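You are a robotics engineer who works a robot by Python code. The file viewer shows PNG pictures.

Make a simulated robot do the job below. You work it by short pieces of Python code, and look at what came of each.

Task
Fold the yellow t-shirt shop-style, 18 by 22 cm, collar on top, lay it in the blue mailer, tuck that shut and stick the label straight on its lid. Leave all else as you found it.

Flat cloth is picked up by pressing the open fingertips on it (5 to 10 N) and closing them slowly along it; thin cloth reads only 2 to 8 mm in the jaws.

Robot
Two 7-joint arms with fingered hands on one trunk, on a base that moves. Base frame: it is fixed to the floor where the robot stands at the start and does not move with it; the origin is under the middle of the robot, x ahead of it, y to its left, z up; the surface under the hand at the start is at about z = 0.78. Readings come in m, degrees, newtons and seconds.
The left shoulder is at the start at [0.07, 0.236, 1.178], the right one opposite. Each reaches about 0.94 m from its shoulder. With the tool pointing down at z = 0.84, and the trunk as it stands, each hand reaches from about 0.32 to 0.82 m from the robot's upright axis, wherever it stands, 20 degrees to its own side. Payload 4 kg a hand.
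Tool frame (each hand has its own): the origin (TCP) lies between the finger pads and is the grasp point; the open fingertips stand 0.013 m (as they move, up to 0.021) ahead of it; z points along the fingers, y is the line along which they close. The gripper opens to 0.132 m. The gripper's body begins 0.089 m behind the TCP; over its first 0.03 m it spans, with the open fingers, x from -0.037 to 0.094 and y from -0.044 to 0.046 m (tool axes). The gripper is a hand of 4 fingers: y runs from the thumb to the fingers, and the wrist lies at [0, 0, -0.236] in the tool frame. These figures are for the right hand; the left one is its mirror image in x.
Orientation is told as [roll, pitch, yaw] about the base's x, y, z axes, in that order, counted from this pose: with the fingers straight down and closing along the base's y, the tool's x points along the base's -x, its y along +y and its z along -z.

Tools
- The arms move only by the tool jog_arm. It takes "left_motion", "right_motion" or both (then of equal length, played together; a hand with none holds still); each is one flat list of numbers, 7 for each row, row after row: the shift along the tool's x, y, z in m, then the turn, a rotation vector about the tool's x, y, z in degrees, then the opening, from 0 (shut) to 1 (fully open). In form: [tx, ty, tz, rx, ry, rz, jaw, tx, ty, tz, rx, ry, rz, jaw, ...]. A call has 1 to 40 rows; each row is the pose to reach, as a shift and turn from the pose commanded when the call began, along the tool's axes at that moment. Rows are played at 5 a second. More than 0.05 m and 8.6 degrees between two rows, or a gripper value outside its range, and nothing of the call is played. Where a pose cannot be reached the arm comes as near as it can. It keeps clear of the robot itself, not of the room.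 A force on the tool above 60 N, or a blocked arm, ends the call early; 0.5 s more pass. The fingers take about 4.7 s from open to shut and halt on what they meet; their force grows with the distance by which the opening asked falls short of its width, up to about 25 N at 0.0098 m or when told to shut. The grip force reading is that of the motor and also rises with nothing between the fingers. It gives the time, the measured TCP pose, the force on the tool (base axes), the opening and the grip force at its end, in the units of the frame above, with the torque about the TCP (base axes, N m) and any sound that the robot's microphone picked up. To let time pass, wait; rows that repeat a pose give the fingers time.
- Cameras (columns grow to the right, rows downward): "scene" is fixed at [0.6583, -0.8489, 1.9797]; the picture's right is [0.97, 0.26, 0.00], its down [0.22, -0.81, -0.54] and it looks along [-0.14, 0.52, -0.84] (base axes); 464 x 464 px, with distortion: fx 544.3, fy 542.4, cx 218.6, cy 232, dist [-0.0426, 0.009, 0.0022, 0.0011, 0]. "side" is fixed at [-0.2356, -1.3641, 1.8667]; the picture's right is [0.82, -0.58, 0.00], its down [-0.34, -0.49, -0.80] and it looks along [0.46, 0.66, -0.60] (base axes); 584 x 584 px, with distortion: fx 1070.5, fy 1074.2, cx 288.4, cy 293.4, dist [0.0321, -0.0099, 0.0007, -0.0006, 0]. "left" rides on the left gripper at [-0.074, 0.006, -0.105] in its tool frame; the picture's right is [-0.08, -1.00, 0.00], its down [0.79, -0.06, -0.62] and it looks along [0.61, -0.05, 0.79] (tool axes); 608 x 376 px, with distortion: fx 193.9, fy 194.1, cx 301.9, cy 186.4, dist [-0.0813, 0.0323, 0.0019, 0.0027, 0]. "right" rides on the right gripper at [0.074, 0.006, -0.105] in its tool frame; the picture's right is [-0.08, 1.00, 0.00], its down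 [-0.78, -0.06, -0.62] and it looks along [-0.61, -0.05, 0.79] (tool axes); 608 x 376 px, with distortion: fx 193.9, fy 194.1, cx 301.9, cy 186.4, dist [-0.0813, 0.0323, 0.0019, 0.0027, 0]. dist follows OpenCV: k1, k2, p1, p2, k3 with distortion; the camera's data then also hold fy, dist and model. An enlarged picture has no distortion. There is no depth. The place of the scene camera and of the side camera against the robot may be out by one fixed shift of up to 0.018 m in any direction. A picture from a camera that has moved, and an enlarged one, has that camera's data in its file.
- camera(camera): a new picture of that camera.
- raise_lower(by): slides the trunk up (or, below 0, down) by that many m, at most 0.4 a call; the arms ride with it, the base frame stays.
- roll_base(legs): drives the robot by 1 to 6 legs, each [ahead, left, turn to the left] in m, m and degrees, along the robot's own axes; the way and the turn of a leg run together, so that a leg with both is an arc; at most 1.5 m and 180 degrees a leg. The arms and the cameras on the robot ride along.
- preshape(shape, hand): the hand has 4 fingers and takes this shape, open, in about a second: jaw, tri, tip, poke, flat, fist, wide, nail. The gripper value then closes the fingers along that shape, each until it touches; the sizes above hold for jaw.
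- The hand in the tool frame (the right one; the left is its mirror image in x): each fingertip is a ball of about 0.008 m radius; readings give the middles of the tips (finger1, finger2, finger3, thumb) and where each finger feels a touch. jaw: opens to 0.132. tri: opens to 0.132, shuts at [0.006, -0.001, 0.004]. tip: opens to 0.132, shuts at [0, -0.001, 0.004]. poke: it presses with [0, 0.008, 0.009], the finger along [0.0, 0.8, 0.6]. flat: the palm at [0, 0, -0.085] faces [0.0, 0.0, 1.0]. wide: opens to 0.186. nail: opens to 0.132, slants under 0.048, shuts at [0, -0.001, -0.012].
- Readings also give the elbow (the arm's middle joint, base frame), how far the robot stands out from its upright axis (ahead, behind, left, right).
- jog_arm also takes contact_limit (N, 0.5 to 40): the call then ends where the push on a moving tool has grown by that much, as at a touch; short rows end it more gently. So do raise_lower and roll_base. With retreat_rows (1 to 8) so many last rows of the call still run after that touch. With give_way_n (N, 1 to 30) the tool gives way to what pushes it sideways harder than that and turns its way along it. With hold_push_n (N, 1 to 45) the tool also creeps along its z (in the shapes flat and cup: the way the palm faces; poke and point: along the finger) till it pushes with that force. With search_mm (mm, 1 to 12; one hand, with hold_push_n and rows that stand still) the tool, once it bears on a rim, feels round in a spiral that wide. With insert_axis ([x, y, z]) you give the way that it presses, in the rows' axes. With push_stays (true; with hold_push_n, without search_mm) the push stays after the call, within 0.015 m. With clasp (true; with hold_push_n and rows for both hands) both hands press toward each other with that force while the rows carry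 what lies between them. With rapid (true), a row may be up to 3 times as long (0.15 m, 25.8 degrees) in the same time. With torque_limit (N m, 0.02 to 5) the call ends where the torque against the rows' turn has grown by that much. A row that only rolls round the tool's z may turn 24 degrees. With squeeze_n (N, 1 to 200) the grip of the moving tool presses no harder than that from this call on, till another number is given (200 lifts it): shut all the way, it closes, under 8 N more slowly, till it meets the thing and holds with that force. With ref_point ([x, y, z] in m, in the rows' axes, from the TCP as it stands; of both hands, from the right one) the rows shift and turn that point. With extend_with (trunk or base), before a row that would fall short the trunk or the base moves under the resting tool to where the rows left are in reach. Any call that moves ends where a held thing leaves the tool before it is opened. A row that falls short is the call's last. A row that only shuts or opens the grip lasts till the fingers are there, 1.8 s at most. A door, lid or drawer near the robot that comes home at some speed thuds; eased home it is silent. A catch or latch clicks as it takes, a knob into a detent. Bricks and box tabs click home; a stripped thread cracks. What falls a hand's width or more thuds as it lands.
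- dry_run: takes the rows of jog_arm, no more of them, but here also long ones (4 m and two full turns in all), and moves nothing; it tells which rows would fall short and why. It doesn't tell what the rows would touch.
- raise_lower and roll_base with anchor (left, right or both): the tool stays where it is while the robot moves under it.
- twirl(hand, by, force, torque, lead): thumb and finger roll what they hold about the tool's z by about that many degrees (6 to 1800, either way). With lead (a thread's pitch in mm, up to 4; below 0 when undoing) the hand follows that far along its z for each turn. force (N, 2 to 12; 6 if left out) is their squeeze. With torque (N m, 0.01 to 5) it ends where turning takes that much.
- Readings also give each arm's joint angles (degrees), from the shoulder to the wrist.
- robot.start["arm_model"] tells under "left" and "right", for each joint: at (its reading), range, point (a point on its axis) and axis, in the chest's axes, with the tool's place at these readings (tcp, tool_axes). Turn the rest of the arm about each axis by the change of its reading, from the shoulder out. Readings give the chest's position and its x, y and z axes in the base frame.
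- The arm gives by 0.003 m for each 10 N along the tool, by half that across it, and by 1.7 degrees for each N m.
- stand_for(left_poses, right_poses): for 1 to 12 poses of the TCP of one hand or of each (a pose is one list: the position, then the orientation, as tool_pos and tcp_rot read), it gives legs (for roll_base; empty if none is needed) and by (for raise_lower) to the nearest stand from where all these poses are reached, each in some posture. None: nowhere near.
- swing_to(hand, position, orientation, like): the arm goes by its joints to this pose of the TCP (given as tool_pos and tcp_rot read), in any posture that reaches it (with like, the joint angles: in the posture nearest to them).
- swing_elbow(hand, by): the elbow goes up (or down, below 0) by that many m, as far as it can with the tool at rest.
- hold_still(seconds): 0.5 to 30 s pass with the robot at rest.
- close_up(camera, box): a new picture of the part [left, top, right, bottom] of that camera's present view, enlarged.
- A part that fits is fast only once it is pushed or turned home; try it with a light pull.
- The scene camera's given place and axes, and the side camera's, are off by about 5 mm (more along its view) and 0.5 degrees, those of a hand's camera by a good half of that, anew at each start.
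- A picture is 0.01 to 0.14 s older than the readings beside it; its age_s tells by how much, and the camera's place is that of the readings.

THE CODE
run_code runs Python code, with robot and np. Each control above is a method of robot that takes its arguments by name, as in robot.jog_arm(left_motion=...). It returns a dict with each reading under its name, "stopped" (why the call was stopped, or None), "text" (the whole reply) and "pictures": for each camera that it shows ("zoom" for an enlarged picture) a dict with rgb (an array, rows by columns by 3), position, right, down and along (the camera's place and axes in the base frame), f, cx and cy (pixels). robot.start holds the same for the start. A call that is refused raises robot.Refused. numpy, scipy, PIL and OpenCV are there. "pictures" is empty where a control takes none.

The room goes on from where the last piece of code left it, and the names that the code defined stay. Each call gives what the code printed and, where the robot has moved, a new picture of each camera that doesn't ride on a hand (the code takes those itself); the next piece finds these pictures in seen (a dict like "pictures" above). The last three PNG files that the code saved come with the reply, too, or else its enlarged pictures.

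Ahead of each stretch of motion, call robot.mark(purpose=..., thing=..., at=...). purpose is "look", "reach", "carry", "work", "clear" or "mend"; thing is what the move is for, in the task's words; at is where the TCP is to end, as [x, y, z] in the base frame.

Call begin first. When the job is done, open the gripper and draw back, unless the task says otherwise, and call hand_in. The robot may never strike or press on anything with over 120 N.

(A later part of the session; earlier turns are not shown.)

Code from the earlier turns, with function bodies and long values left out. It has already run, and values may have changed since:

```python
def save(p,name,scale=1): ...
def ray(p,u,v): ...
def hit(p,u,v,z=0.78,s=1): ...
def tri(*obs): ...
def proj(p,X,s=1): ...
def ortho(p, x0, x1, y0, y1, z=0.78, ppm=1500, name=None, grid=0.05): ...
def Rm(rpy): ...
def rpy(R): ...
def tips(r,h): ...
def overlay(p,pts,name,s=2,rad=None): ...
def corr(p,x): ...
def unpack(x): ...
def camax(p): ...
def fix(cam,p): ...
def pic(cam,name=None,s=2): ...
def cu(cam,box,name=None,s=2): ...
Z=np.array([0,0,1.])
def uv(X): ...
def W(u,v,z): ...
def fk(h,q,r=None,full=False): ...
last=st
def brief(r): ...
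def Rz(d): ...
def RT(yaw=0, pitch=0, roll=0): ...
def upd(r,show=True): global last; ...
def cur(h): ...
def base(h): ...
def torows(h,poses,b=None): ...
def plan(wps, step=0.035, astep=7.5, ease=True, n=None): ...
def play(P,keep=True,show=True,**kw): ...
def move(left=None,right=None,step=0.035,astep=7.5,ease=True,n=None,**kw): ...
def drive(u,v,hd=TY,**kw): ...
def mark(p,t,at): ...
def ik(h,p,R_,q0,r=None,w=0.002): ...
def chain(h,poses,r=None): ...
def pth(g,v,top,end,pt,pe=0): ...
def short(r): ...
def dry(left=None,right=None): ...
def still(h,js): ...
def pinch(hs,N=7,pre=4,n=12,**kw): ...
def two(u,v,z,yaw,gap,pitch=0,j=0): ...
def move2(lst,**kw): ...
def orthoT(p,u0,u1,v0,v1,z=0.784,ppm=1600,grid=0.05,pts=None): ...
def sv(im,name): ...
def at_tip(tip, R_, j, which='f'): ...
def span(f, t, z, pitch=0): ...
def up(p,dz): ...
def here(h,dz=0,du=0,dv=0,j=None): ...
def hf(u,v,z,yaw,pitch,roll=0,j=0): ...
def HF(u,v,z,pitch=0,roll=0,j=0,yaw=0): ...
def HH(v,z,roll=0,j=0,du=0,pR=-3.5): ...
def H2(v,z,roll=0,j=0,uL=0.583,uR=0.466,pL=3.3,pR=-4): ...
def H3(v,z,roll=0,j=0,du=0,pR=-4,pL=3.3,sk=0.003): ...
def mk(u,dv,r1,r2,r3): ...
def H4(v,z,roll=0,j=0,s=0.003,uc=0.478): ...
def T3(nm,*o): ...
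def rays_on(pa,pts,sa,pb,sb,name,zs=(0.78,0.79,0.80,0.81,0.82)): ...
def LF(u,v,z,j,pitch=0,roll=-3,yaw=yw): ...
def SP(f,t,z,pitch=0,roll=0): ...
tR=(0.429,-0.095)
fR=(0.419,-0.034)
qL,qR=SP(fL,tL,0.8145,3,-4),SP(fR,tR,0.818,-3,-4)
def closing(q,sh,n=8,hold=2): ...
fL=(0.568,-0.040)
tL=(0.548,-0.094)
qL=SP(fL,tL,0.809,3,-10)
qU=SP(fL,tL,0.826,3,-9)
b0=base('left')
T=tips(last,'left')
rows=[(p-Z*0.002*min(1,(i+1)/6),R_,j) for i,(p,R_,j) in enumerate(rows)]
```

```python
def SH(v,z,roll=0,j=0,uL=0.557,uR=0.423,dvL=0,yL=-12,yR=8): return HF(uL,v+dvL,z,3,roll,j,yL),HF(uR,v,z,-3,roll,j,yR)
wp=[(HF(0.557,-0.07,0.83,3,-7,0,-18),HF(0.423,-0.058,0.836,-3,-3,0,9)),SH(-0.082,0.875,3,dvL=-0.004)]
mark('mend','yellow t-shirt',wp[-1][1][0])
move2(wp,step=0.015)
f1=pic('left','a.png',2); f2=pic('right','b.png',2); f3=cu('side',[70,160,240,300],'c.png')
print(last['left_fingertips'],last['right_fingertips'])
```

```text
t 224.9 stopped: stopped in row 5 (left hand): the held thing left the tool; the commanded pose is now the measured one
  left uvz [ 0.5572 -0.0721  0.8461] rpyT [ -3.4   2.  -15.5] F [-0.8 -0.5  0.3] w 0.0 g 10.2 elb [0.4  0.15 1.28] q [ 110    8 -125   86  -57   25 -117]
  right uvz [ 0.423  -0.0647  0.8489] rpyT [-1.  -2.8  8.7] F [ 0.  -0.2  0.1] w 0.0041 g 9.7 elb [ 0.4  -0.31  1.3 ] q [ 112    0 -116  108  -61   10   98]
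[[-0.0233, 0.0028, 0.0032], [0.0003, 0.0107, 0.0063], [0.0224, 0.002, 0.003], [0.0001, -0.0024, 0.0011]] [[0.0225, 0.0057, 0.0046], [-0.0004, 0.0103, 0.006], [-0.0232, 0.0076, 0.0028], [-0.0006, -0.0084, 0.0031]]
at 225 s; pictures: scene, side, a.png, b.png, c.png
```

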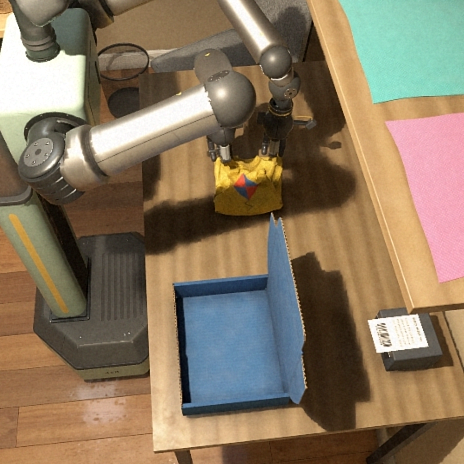

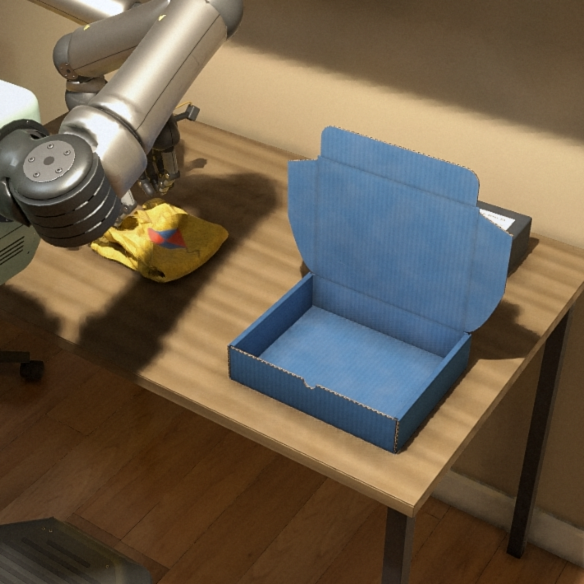

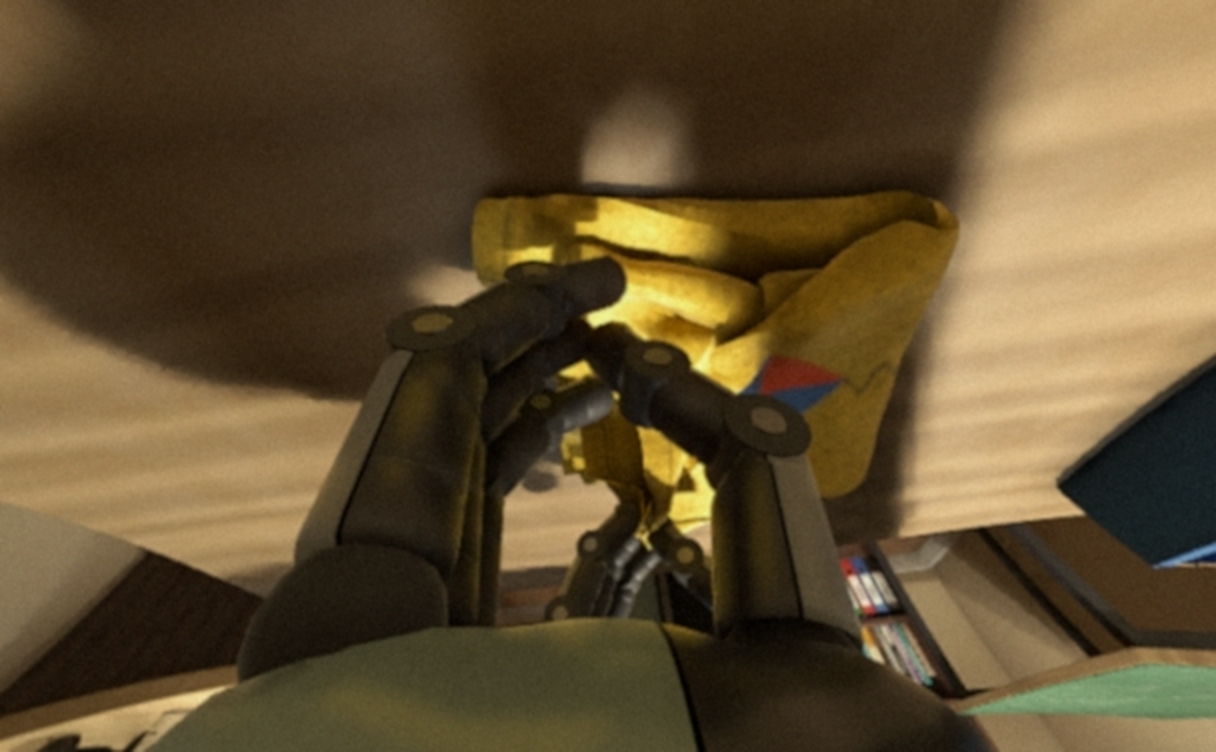

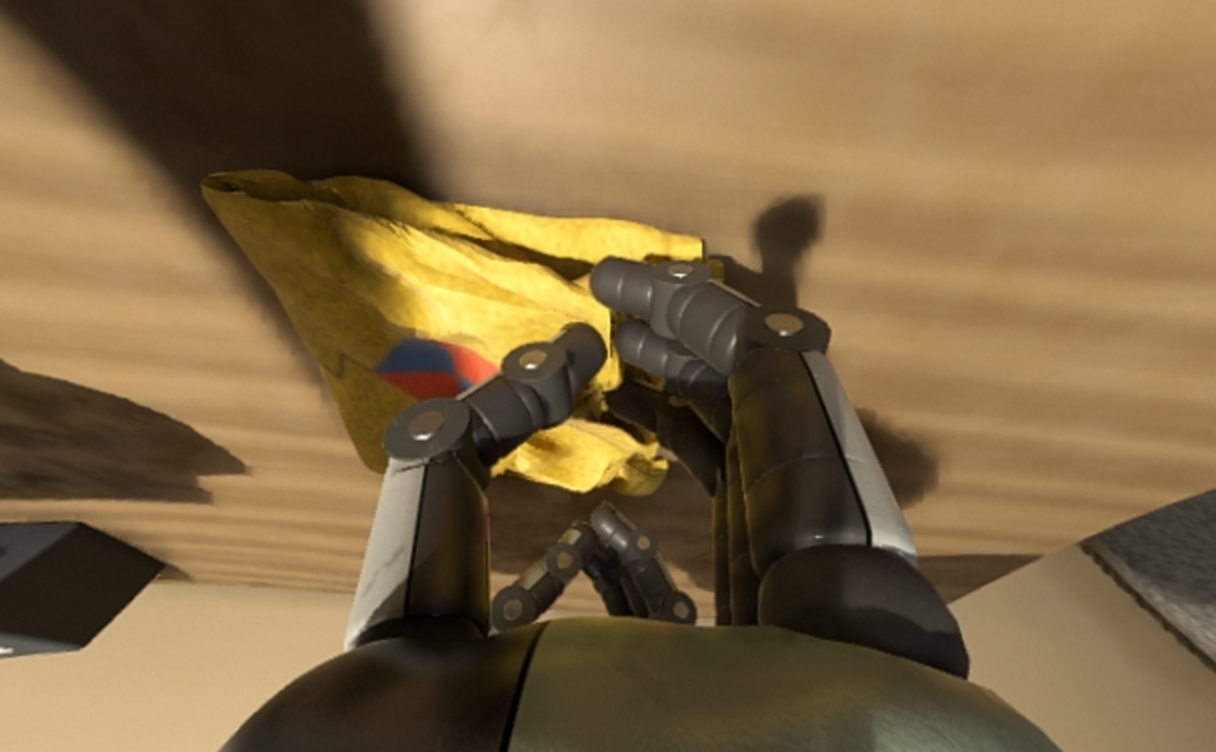

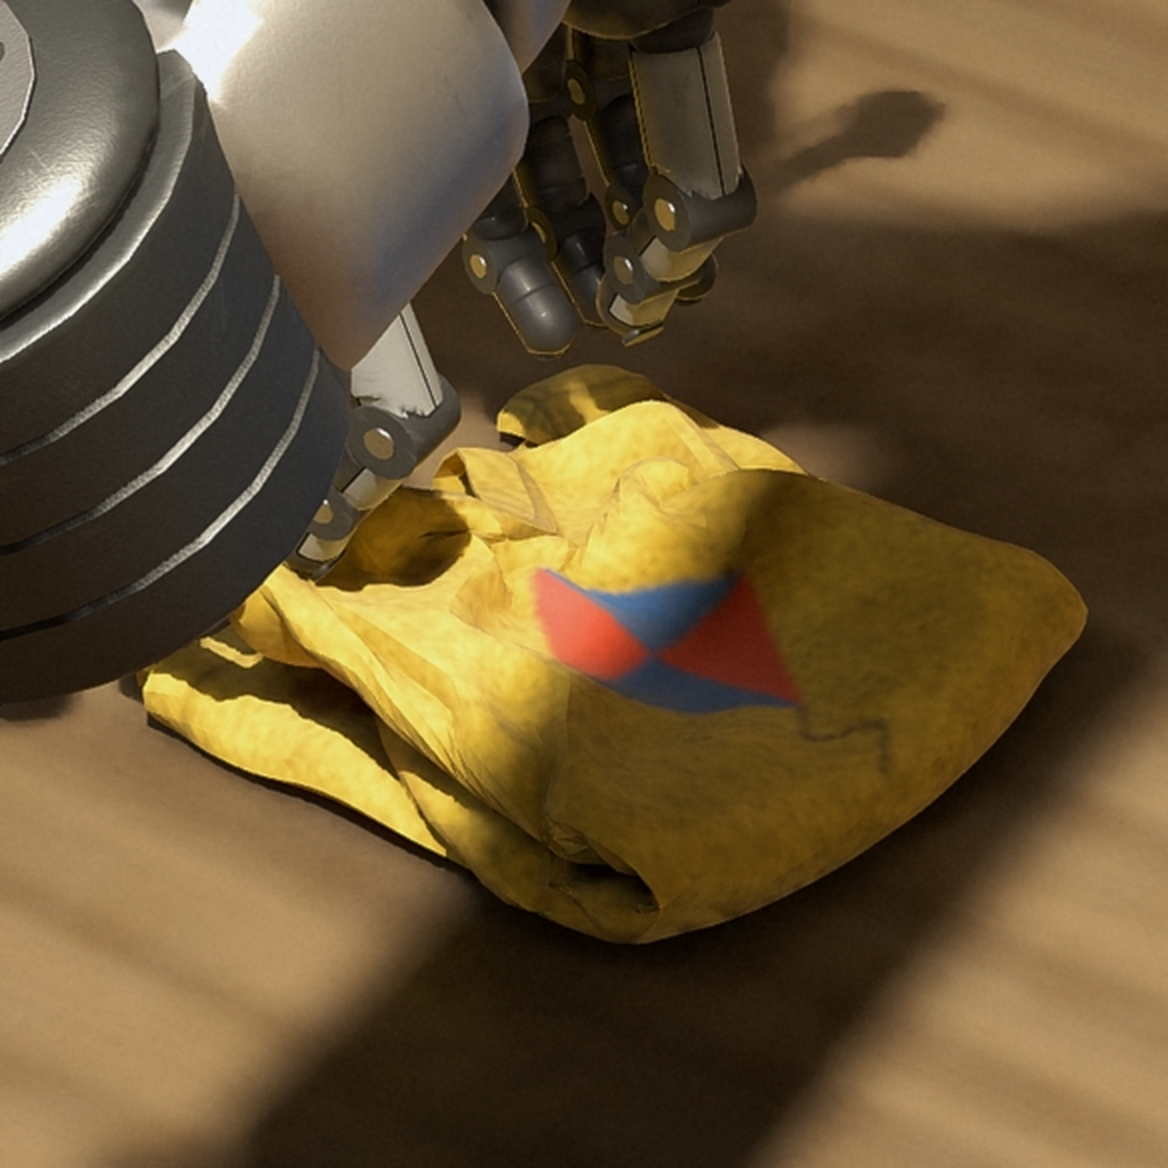

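```python
f0=cu('scene',[208,140,293,225])
for q in [(85,765),(160,785),(400,808),(650,775),(800,730)]: print(uv(hit(f0,*q,0.795,2)))
wp=[(HF(0.556,-0.085,0.852,3,-2,0.1,-12),HF(0.423,-0.055,0.826,-3,-2,0.0,8)),
    (HF(0.552,-0.10,0.858,3,0,0.2,-9),HF(0.423,-0.056,0.826,-3,-2,0.12,8)),
    (HF(0.549,-0.115,0.862,3,1,0.28,-7),HF(0.423,-0.062,0.845,-3,-1,0.24,7)),
    (HF(0.545,-0.15,0.865,3,3,0.36,-4),HF(0.423,-0.11,0.868,-3,2,0.34,4)),
    H4(-0.195,0.845,5,0.40,s=0.0,uc=0.481)]
d=dry(left=[x[0] for x in wp],right=[x[1] for x in wp])
if 'every row' in d['text']:
    mark('mend','yellow t-shirt',wp[-1][1][0])
    move2(wp,step=0.016)
    f1=pic('left','a.png',2); f2=pic('right','b.png',2)
    T=np.vstack([tips(last,'left'),tips(last,'right')]); print(np.array([uv(t) for t in T]))
    sv(np.vstack([orthoT(f1,0.48,0.6,-0.27,-0.1,z=0.795,ppm=4500,pts=T),orthoT(f2,0.37,0.49,-0.27,-0.1,z=0.795,ppm=4500,pts=T)]),'c.png')
```

```text
[ 0.3912 -0.2006  0.795 ]
[ 0.4087 -0.2084  0.795 ]
[ 0.4655 -0.2211  0.795 ]
[ 0.527  -0.2178  0.795 ]
[ 0.5653 -0.2084  0.795 ]
    every row is in reach
t 229.5 stopped: None
  left uvz [ 0.5394 -0.1935  0.8449] rpyT [4.9 3.5 0.4] F [-0.2  0.2 -0.2] w 0.0513 g 0.0 elb [0.39 0.01 1.25] q [ 106  -16 -123   64  -67   32 -100]
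  right uvz [ 0.4235 -0.1936  0.8454] rpyT [ 5.  -4.  -0.4] F [-0.1  0.4  0.2] w 0.0516 g 0.0 elb [ 0.37 -0.47  1.29] q [ 113   26 -121  126  -57    1   96]
[[ 0.5619 -0.1592  0.8411]
 [ 0.539  -0.1598  0.8428]
 [ 0.5164 -0.1598  0.8438]
 [ 0.5391 -0.2282  0.8374]
 [ 0.4008 -0.1601  0.8418]
 [ 0.4242 -0.1592  0.8434]
 [ 0.4472 -0.1601  0.8445]
 [ 0.4232 -0.2288  0.8386]]
at 230 s; pictures: scene, side, a.png, b.png, c.png
```

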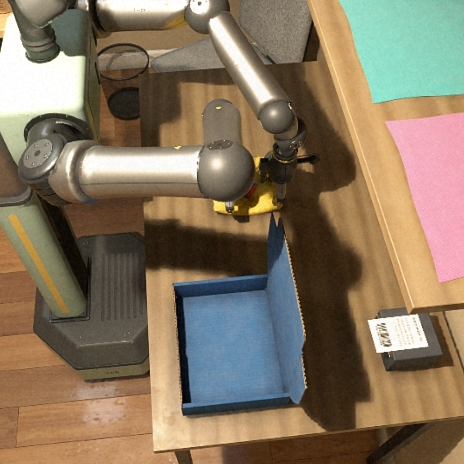

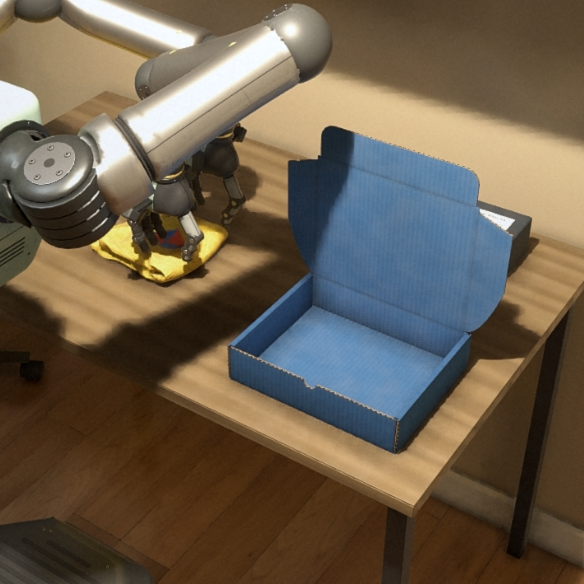

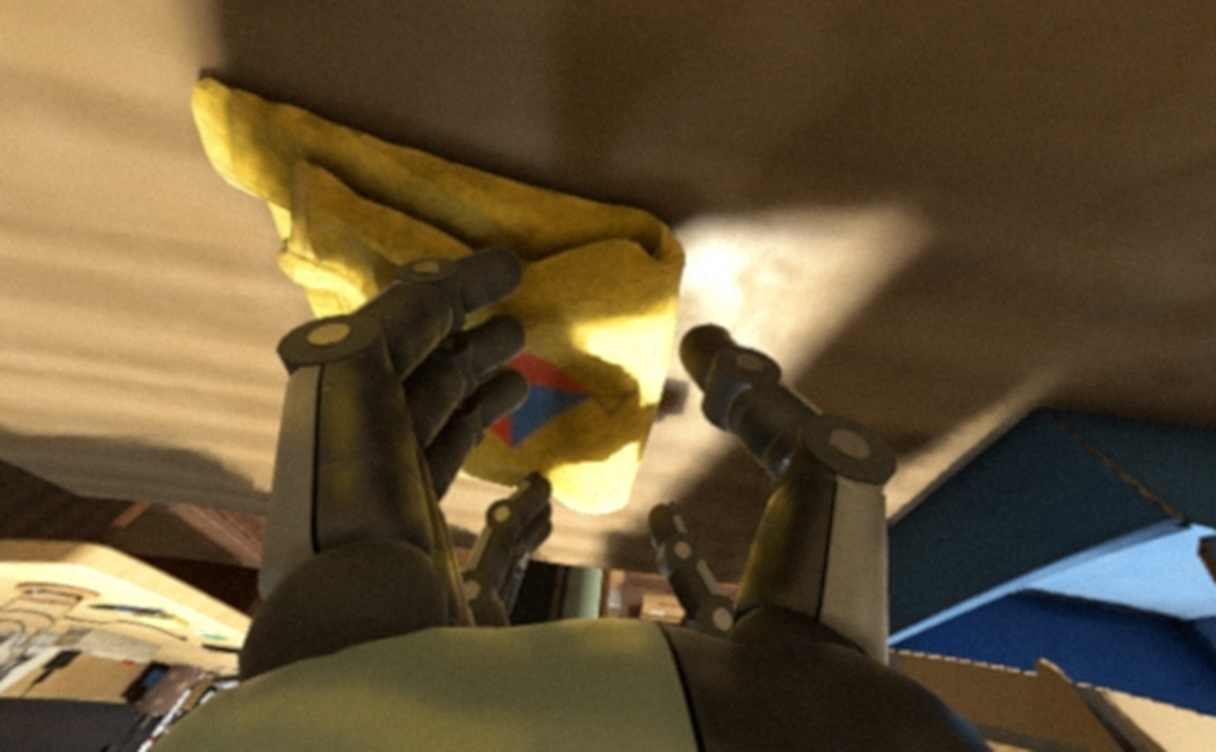

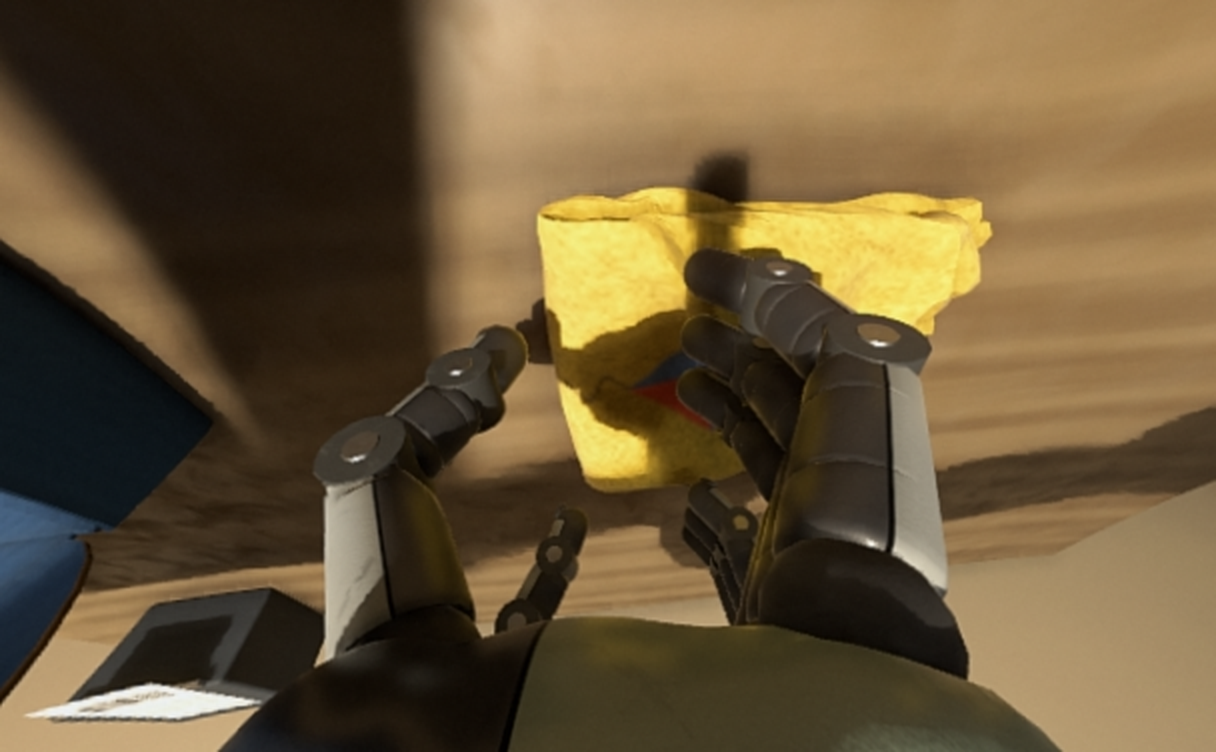

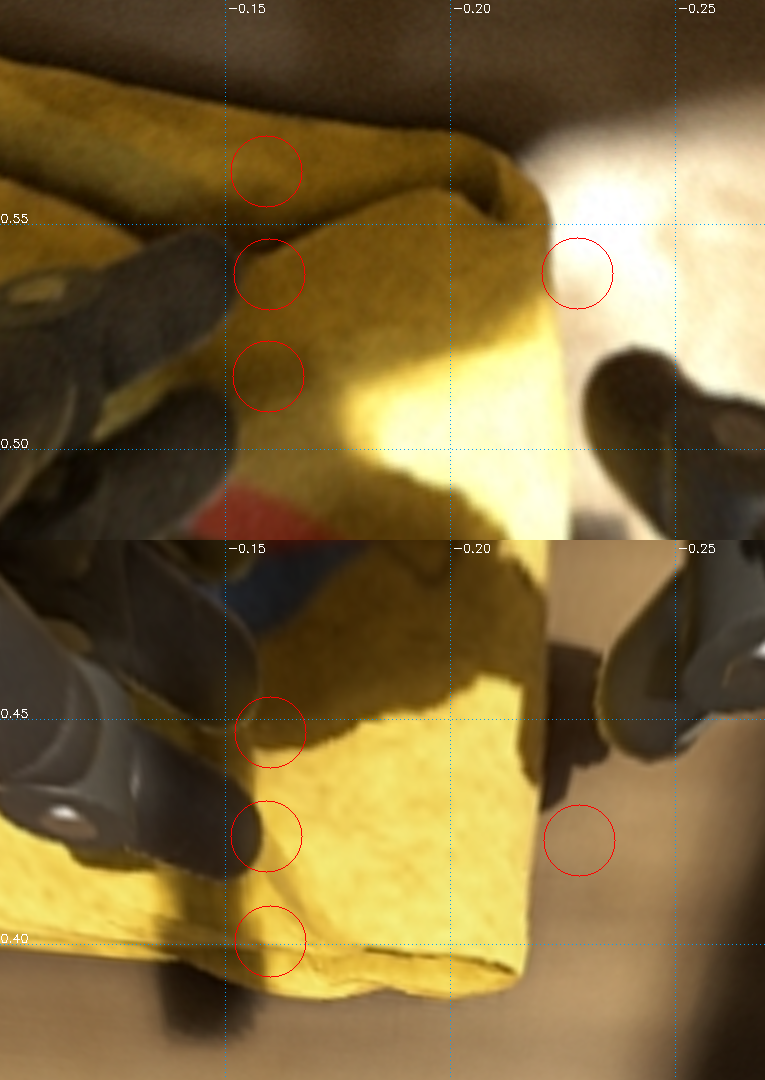

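```python
q=(HF(0.536,-0.200,0.808,3.3,5,0.38),HF(0.4205,-0.196,0.808,-4,5,0.38))
mark('mend','yellow t-shirt',q[1][0])
move2([q],step=0.014)
pinch(['left','right'],N=6,pre=4,n=9,squeeze_n=13)
f1=pic('left','a.png',2); f2=pic('right','b.png',2); f3=cu('side',[70,160,240,300],'c.png')
print(last['left_fingertips'],last['right_fingertips'])
```

```text
t 230.9 stopped: None
  left uvz [ 0.5368 -0.1989  0.8074] rpyT [5.  3.2 0.4] F [-0.3  0.2  0. ] w 0.05 g 0.0 elb [ 0.39 -0.    1.23] q [ 102  -18 -125   62  -65   30  -99]
  right uvz [ 0.4213 -0.1948  0.8081] rpyT [ 5.  -4.  -0.4] F [-0.3  0.3  0.5] w 0.0505 g 0.1 elb [ 0.38 -0.46  1.26] q [ 108   25 -123  124  -55   -4   94]
t 236.5 stopped: None
  left uvz [ 0.5357 -0.196   0.7967] rpyT [5.1 3.1 0.5] F [-0.9  1.5  7.7] w 0.0122 g 12.9 elb [ 0.39 -0.    1.22] q [ 101  -18 -126   61  -65   29  -99]
  right uvz [ 0.4216 -0.1929  0.8014] rpyT [ 5.2 -4.1 -0.4] F [-0.2  1.6  6.4] w 0.0146 g 12.5 elb [ 0.39 -0.46  1.26] q [ 107   25 -124  123  -55   -5   93]
[[-0.0231, 0.0079, 0.0034], [0.0013, 0.0168, 0.005], [0.0219, 0.011, 0.0042], [0.0002, -0.0092, 0.0013]] [[0.0231, 0.0129, 0.004], [0.0, 0.0162, 0.0045], [-0.0227, 0.0116, 0.004], [0.0005, -0.0091, 0.001]]
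at 237 s; pictures: scene, side, a.png, b.png, c.png
```

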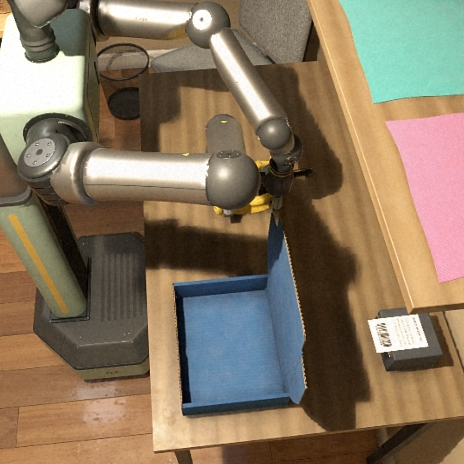

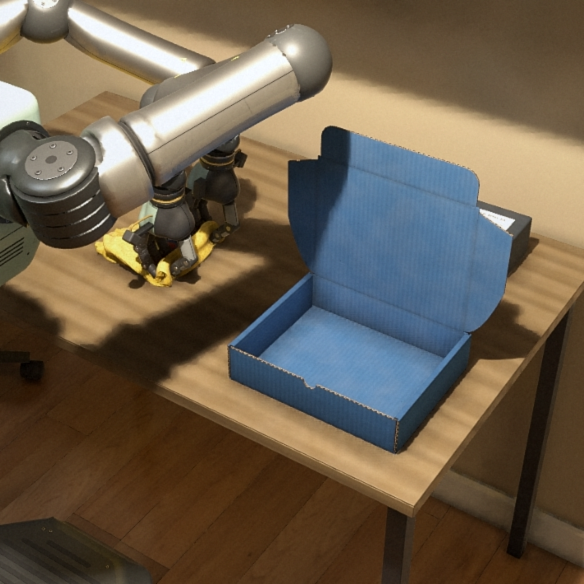

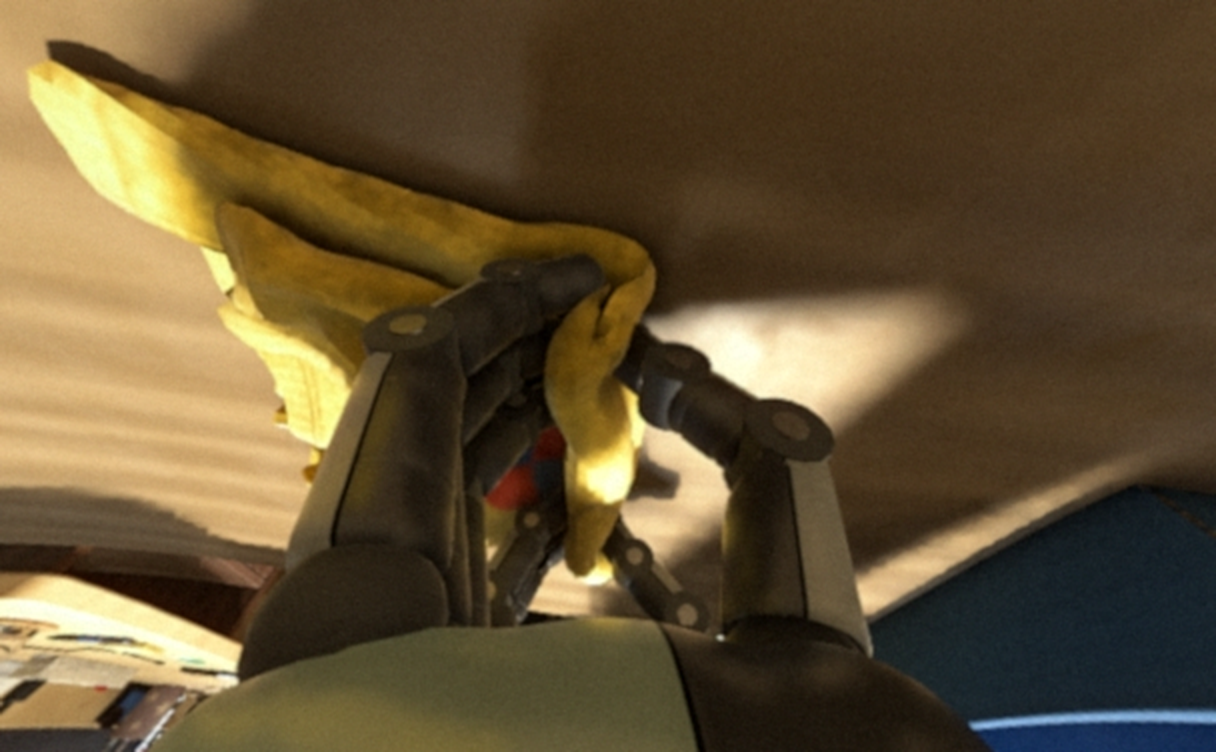

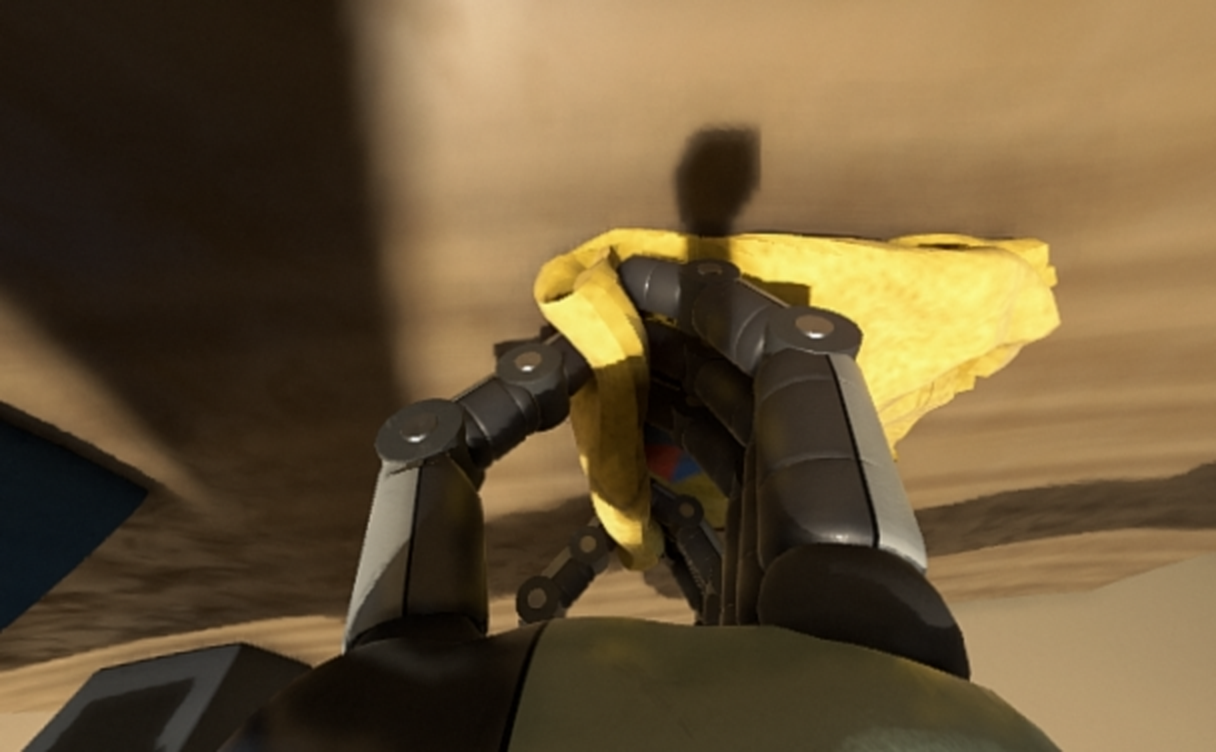

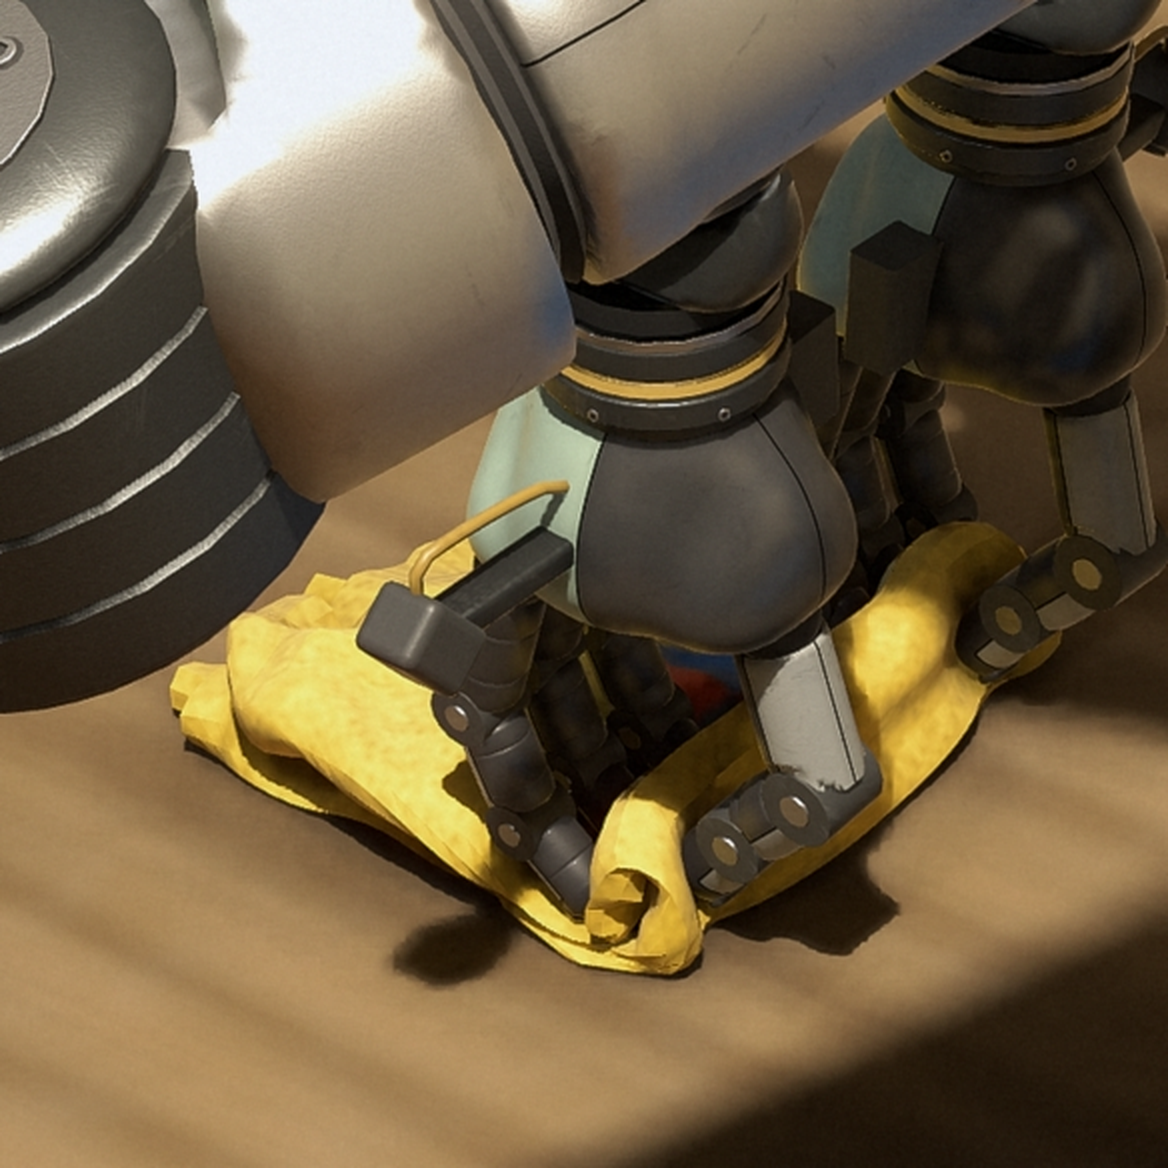

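```python
wp=[H4(-0.193,0.83,4,s=0.0),H4(-0.165,0.92,2,s=0.001),H4(-0.07,1.0,0,s=0.002),H4(0.0,1.015,0,s=0.002)]
d=dry(left=[x[0] for x in wp],right=[x[1] for x in wp])
if 'every row' in d['text']:
    mark('mend','yellow t-shirt',wp[-1][1][0])
    move2(wp,step=0.028)
    f0=cu('scene',[190,60,310,180],'a.png'); f1=cu('left',[200,40,400,240],'b.png',2); f2=cu('right',[200,40,400,240],'c.png',2)
```

```text
every row is in reach
t 240.8 stopped: None
  left uvz [ 0.5387 -0.0006  1.0113] rpyT [-0.1  3.4 -0.2] F [-1.1  0.1 -0.6] w 0.0084 g 12.8 elb [0.35 0.21 1.38] q [ 128   18 -122   93  -71   38 -109]
  right uvz [ 0.4176 -0.0008  1.0116] rpyT [-0.1 -4.   0. ] F [ 0.9 -0.   0.1] w 0.0138 g 12.9 elb [ 0.35 -0.28  1.38] q [ 128   -4 -103  100  -69   31  106]
at 243 s; pictures: scene, side, a.png, b.png, c.png
```

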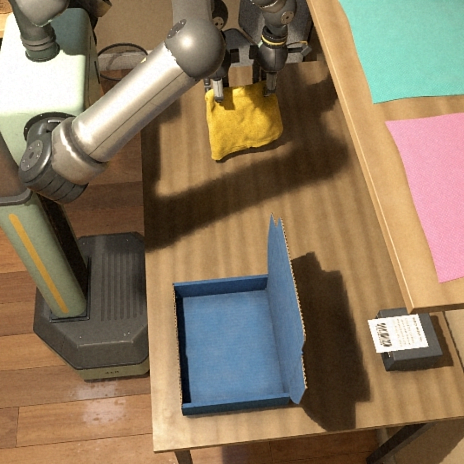

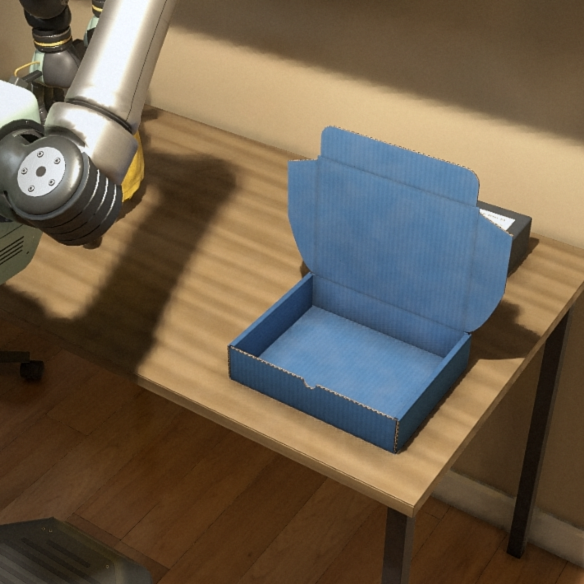

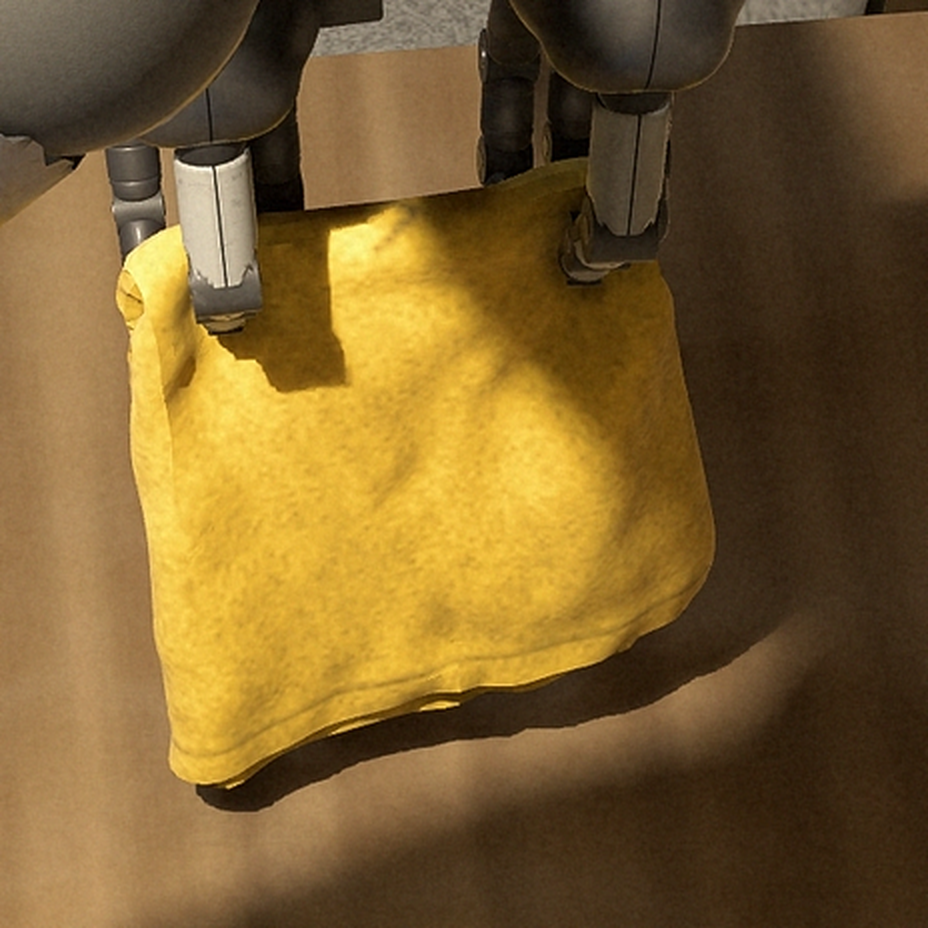

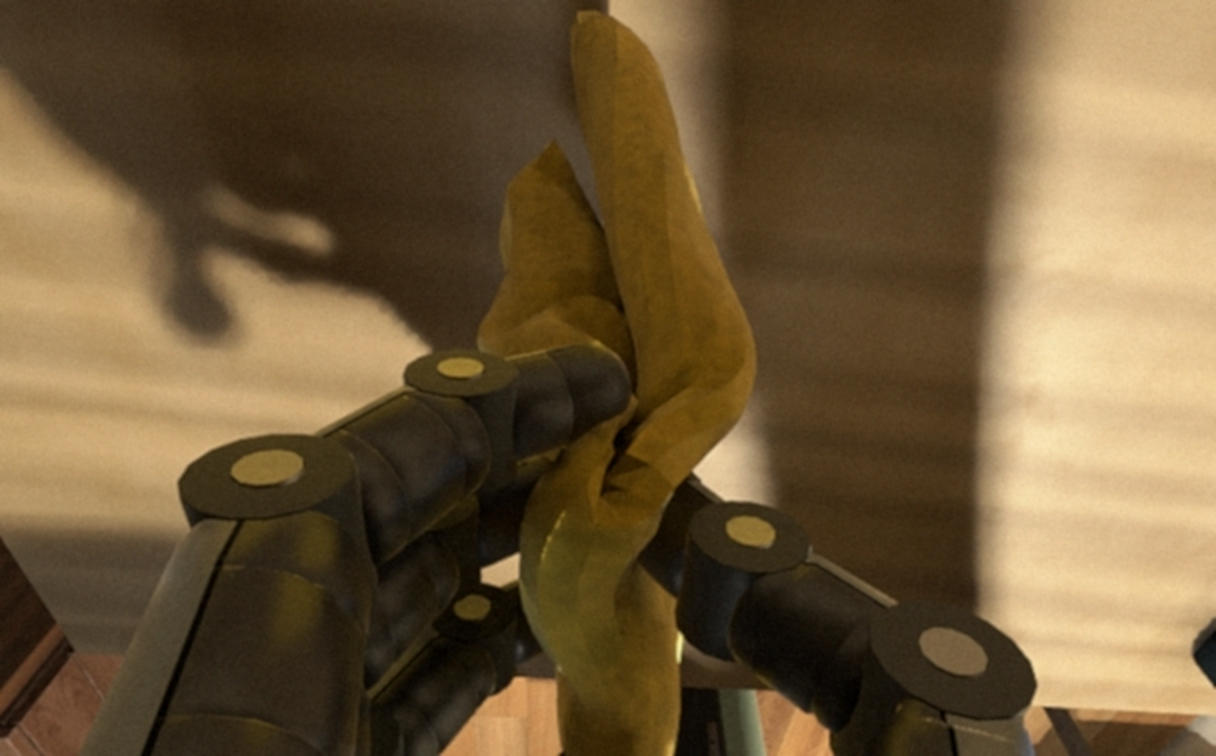

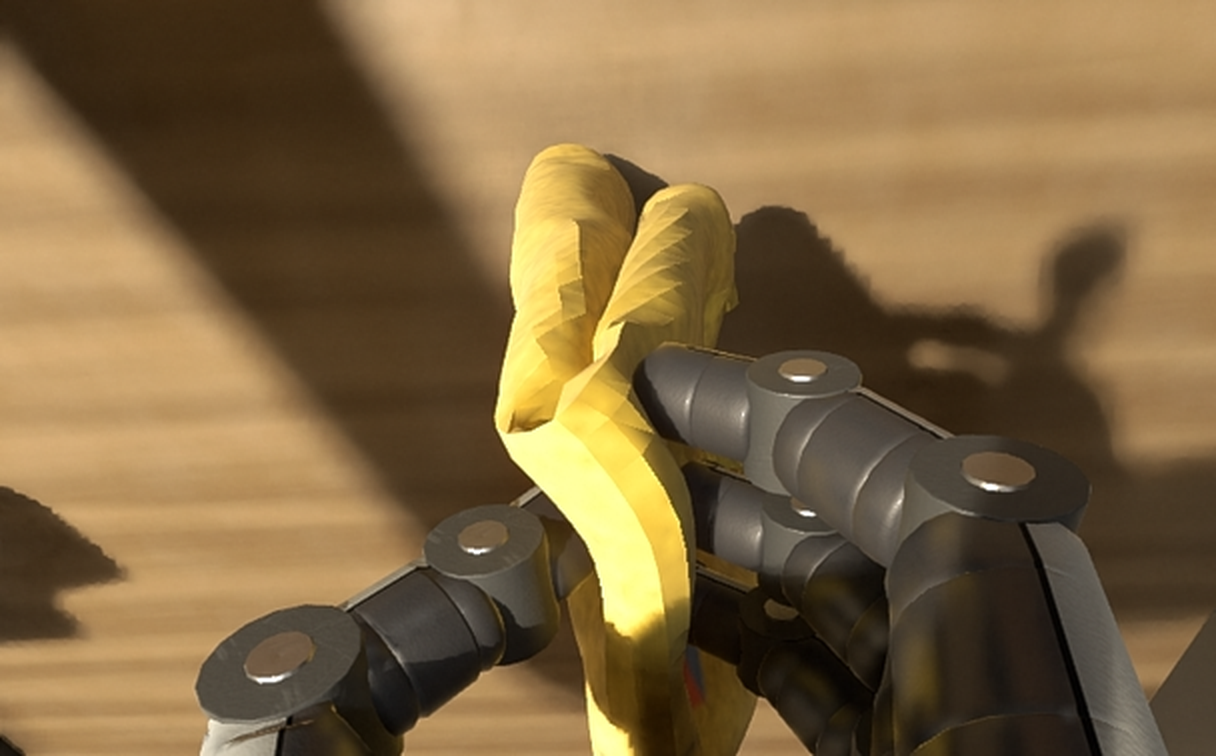

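```python
f3=cu('side',[80,110,180,210],'a.png')
T3('far hem corner',(f0,713,575,2),(f1,592,12,2))
T3('far hem corner',(f0,700,590,2),(f1,592,12,2))
T3('near hem corner',(f0,180,778,2),(f2,565,145,2))
for z in (0.82,0.84,0.86,0.88): print(z,'far shoulder',uv(hit(f1,555,142,z,2)),'near sh',uv(hit(f2,690,184,z,2)))
g1=pic('left','b.png'); g2=pic('right','c.png')
```

```text
far hem corner [0.6015 0.0123 0.8333] [0.0004, 0.0004]
far hem corner [0.5994 0.0131 0.8242] [0.0013, 0.0013]
near hem corner [ 0.401  -0.0255  0.788 ] [0.0004, 0.0004]
0.82 far shoulder [0.5614 0.0244 0.82  ] near sh [0.4108 0.0228 0.82  ]
0.84 far shoulder [0.5653 0.0231 0.84  ] near sh [0.4058 0.0214 0.84  ]
0.86 far shoulder [0.5692 0.0218 0.86  ] near sh [0.4008 0.0201 0.86  ]
0.88 far shoulder [0.5731 0.0205 0.88  ] near sh [0.3958 0.0187 0.88  ]
at 243 s; pictures: a.png, b.png, c.png
```

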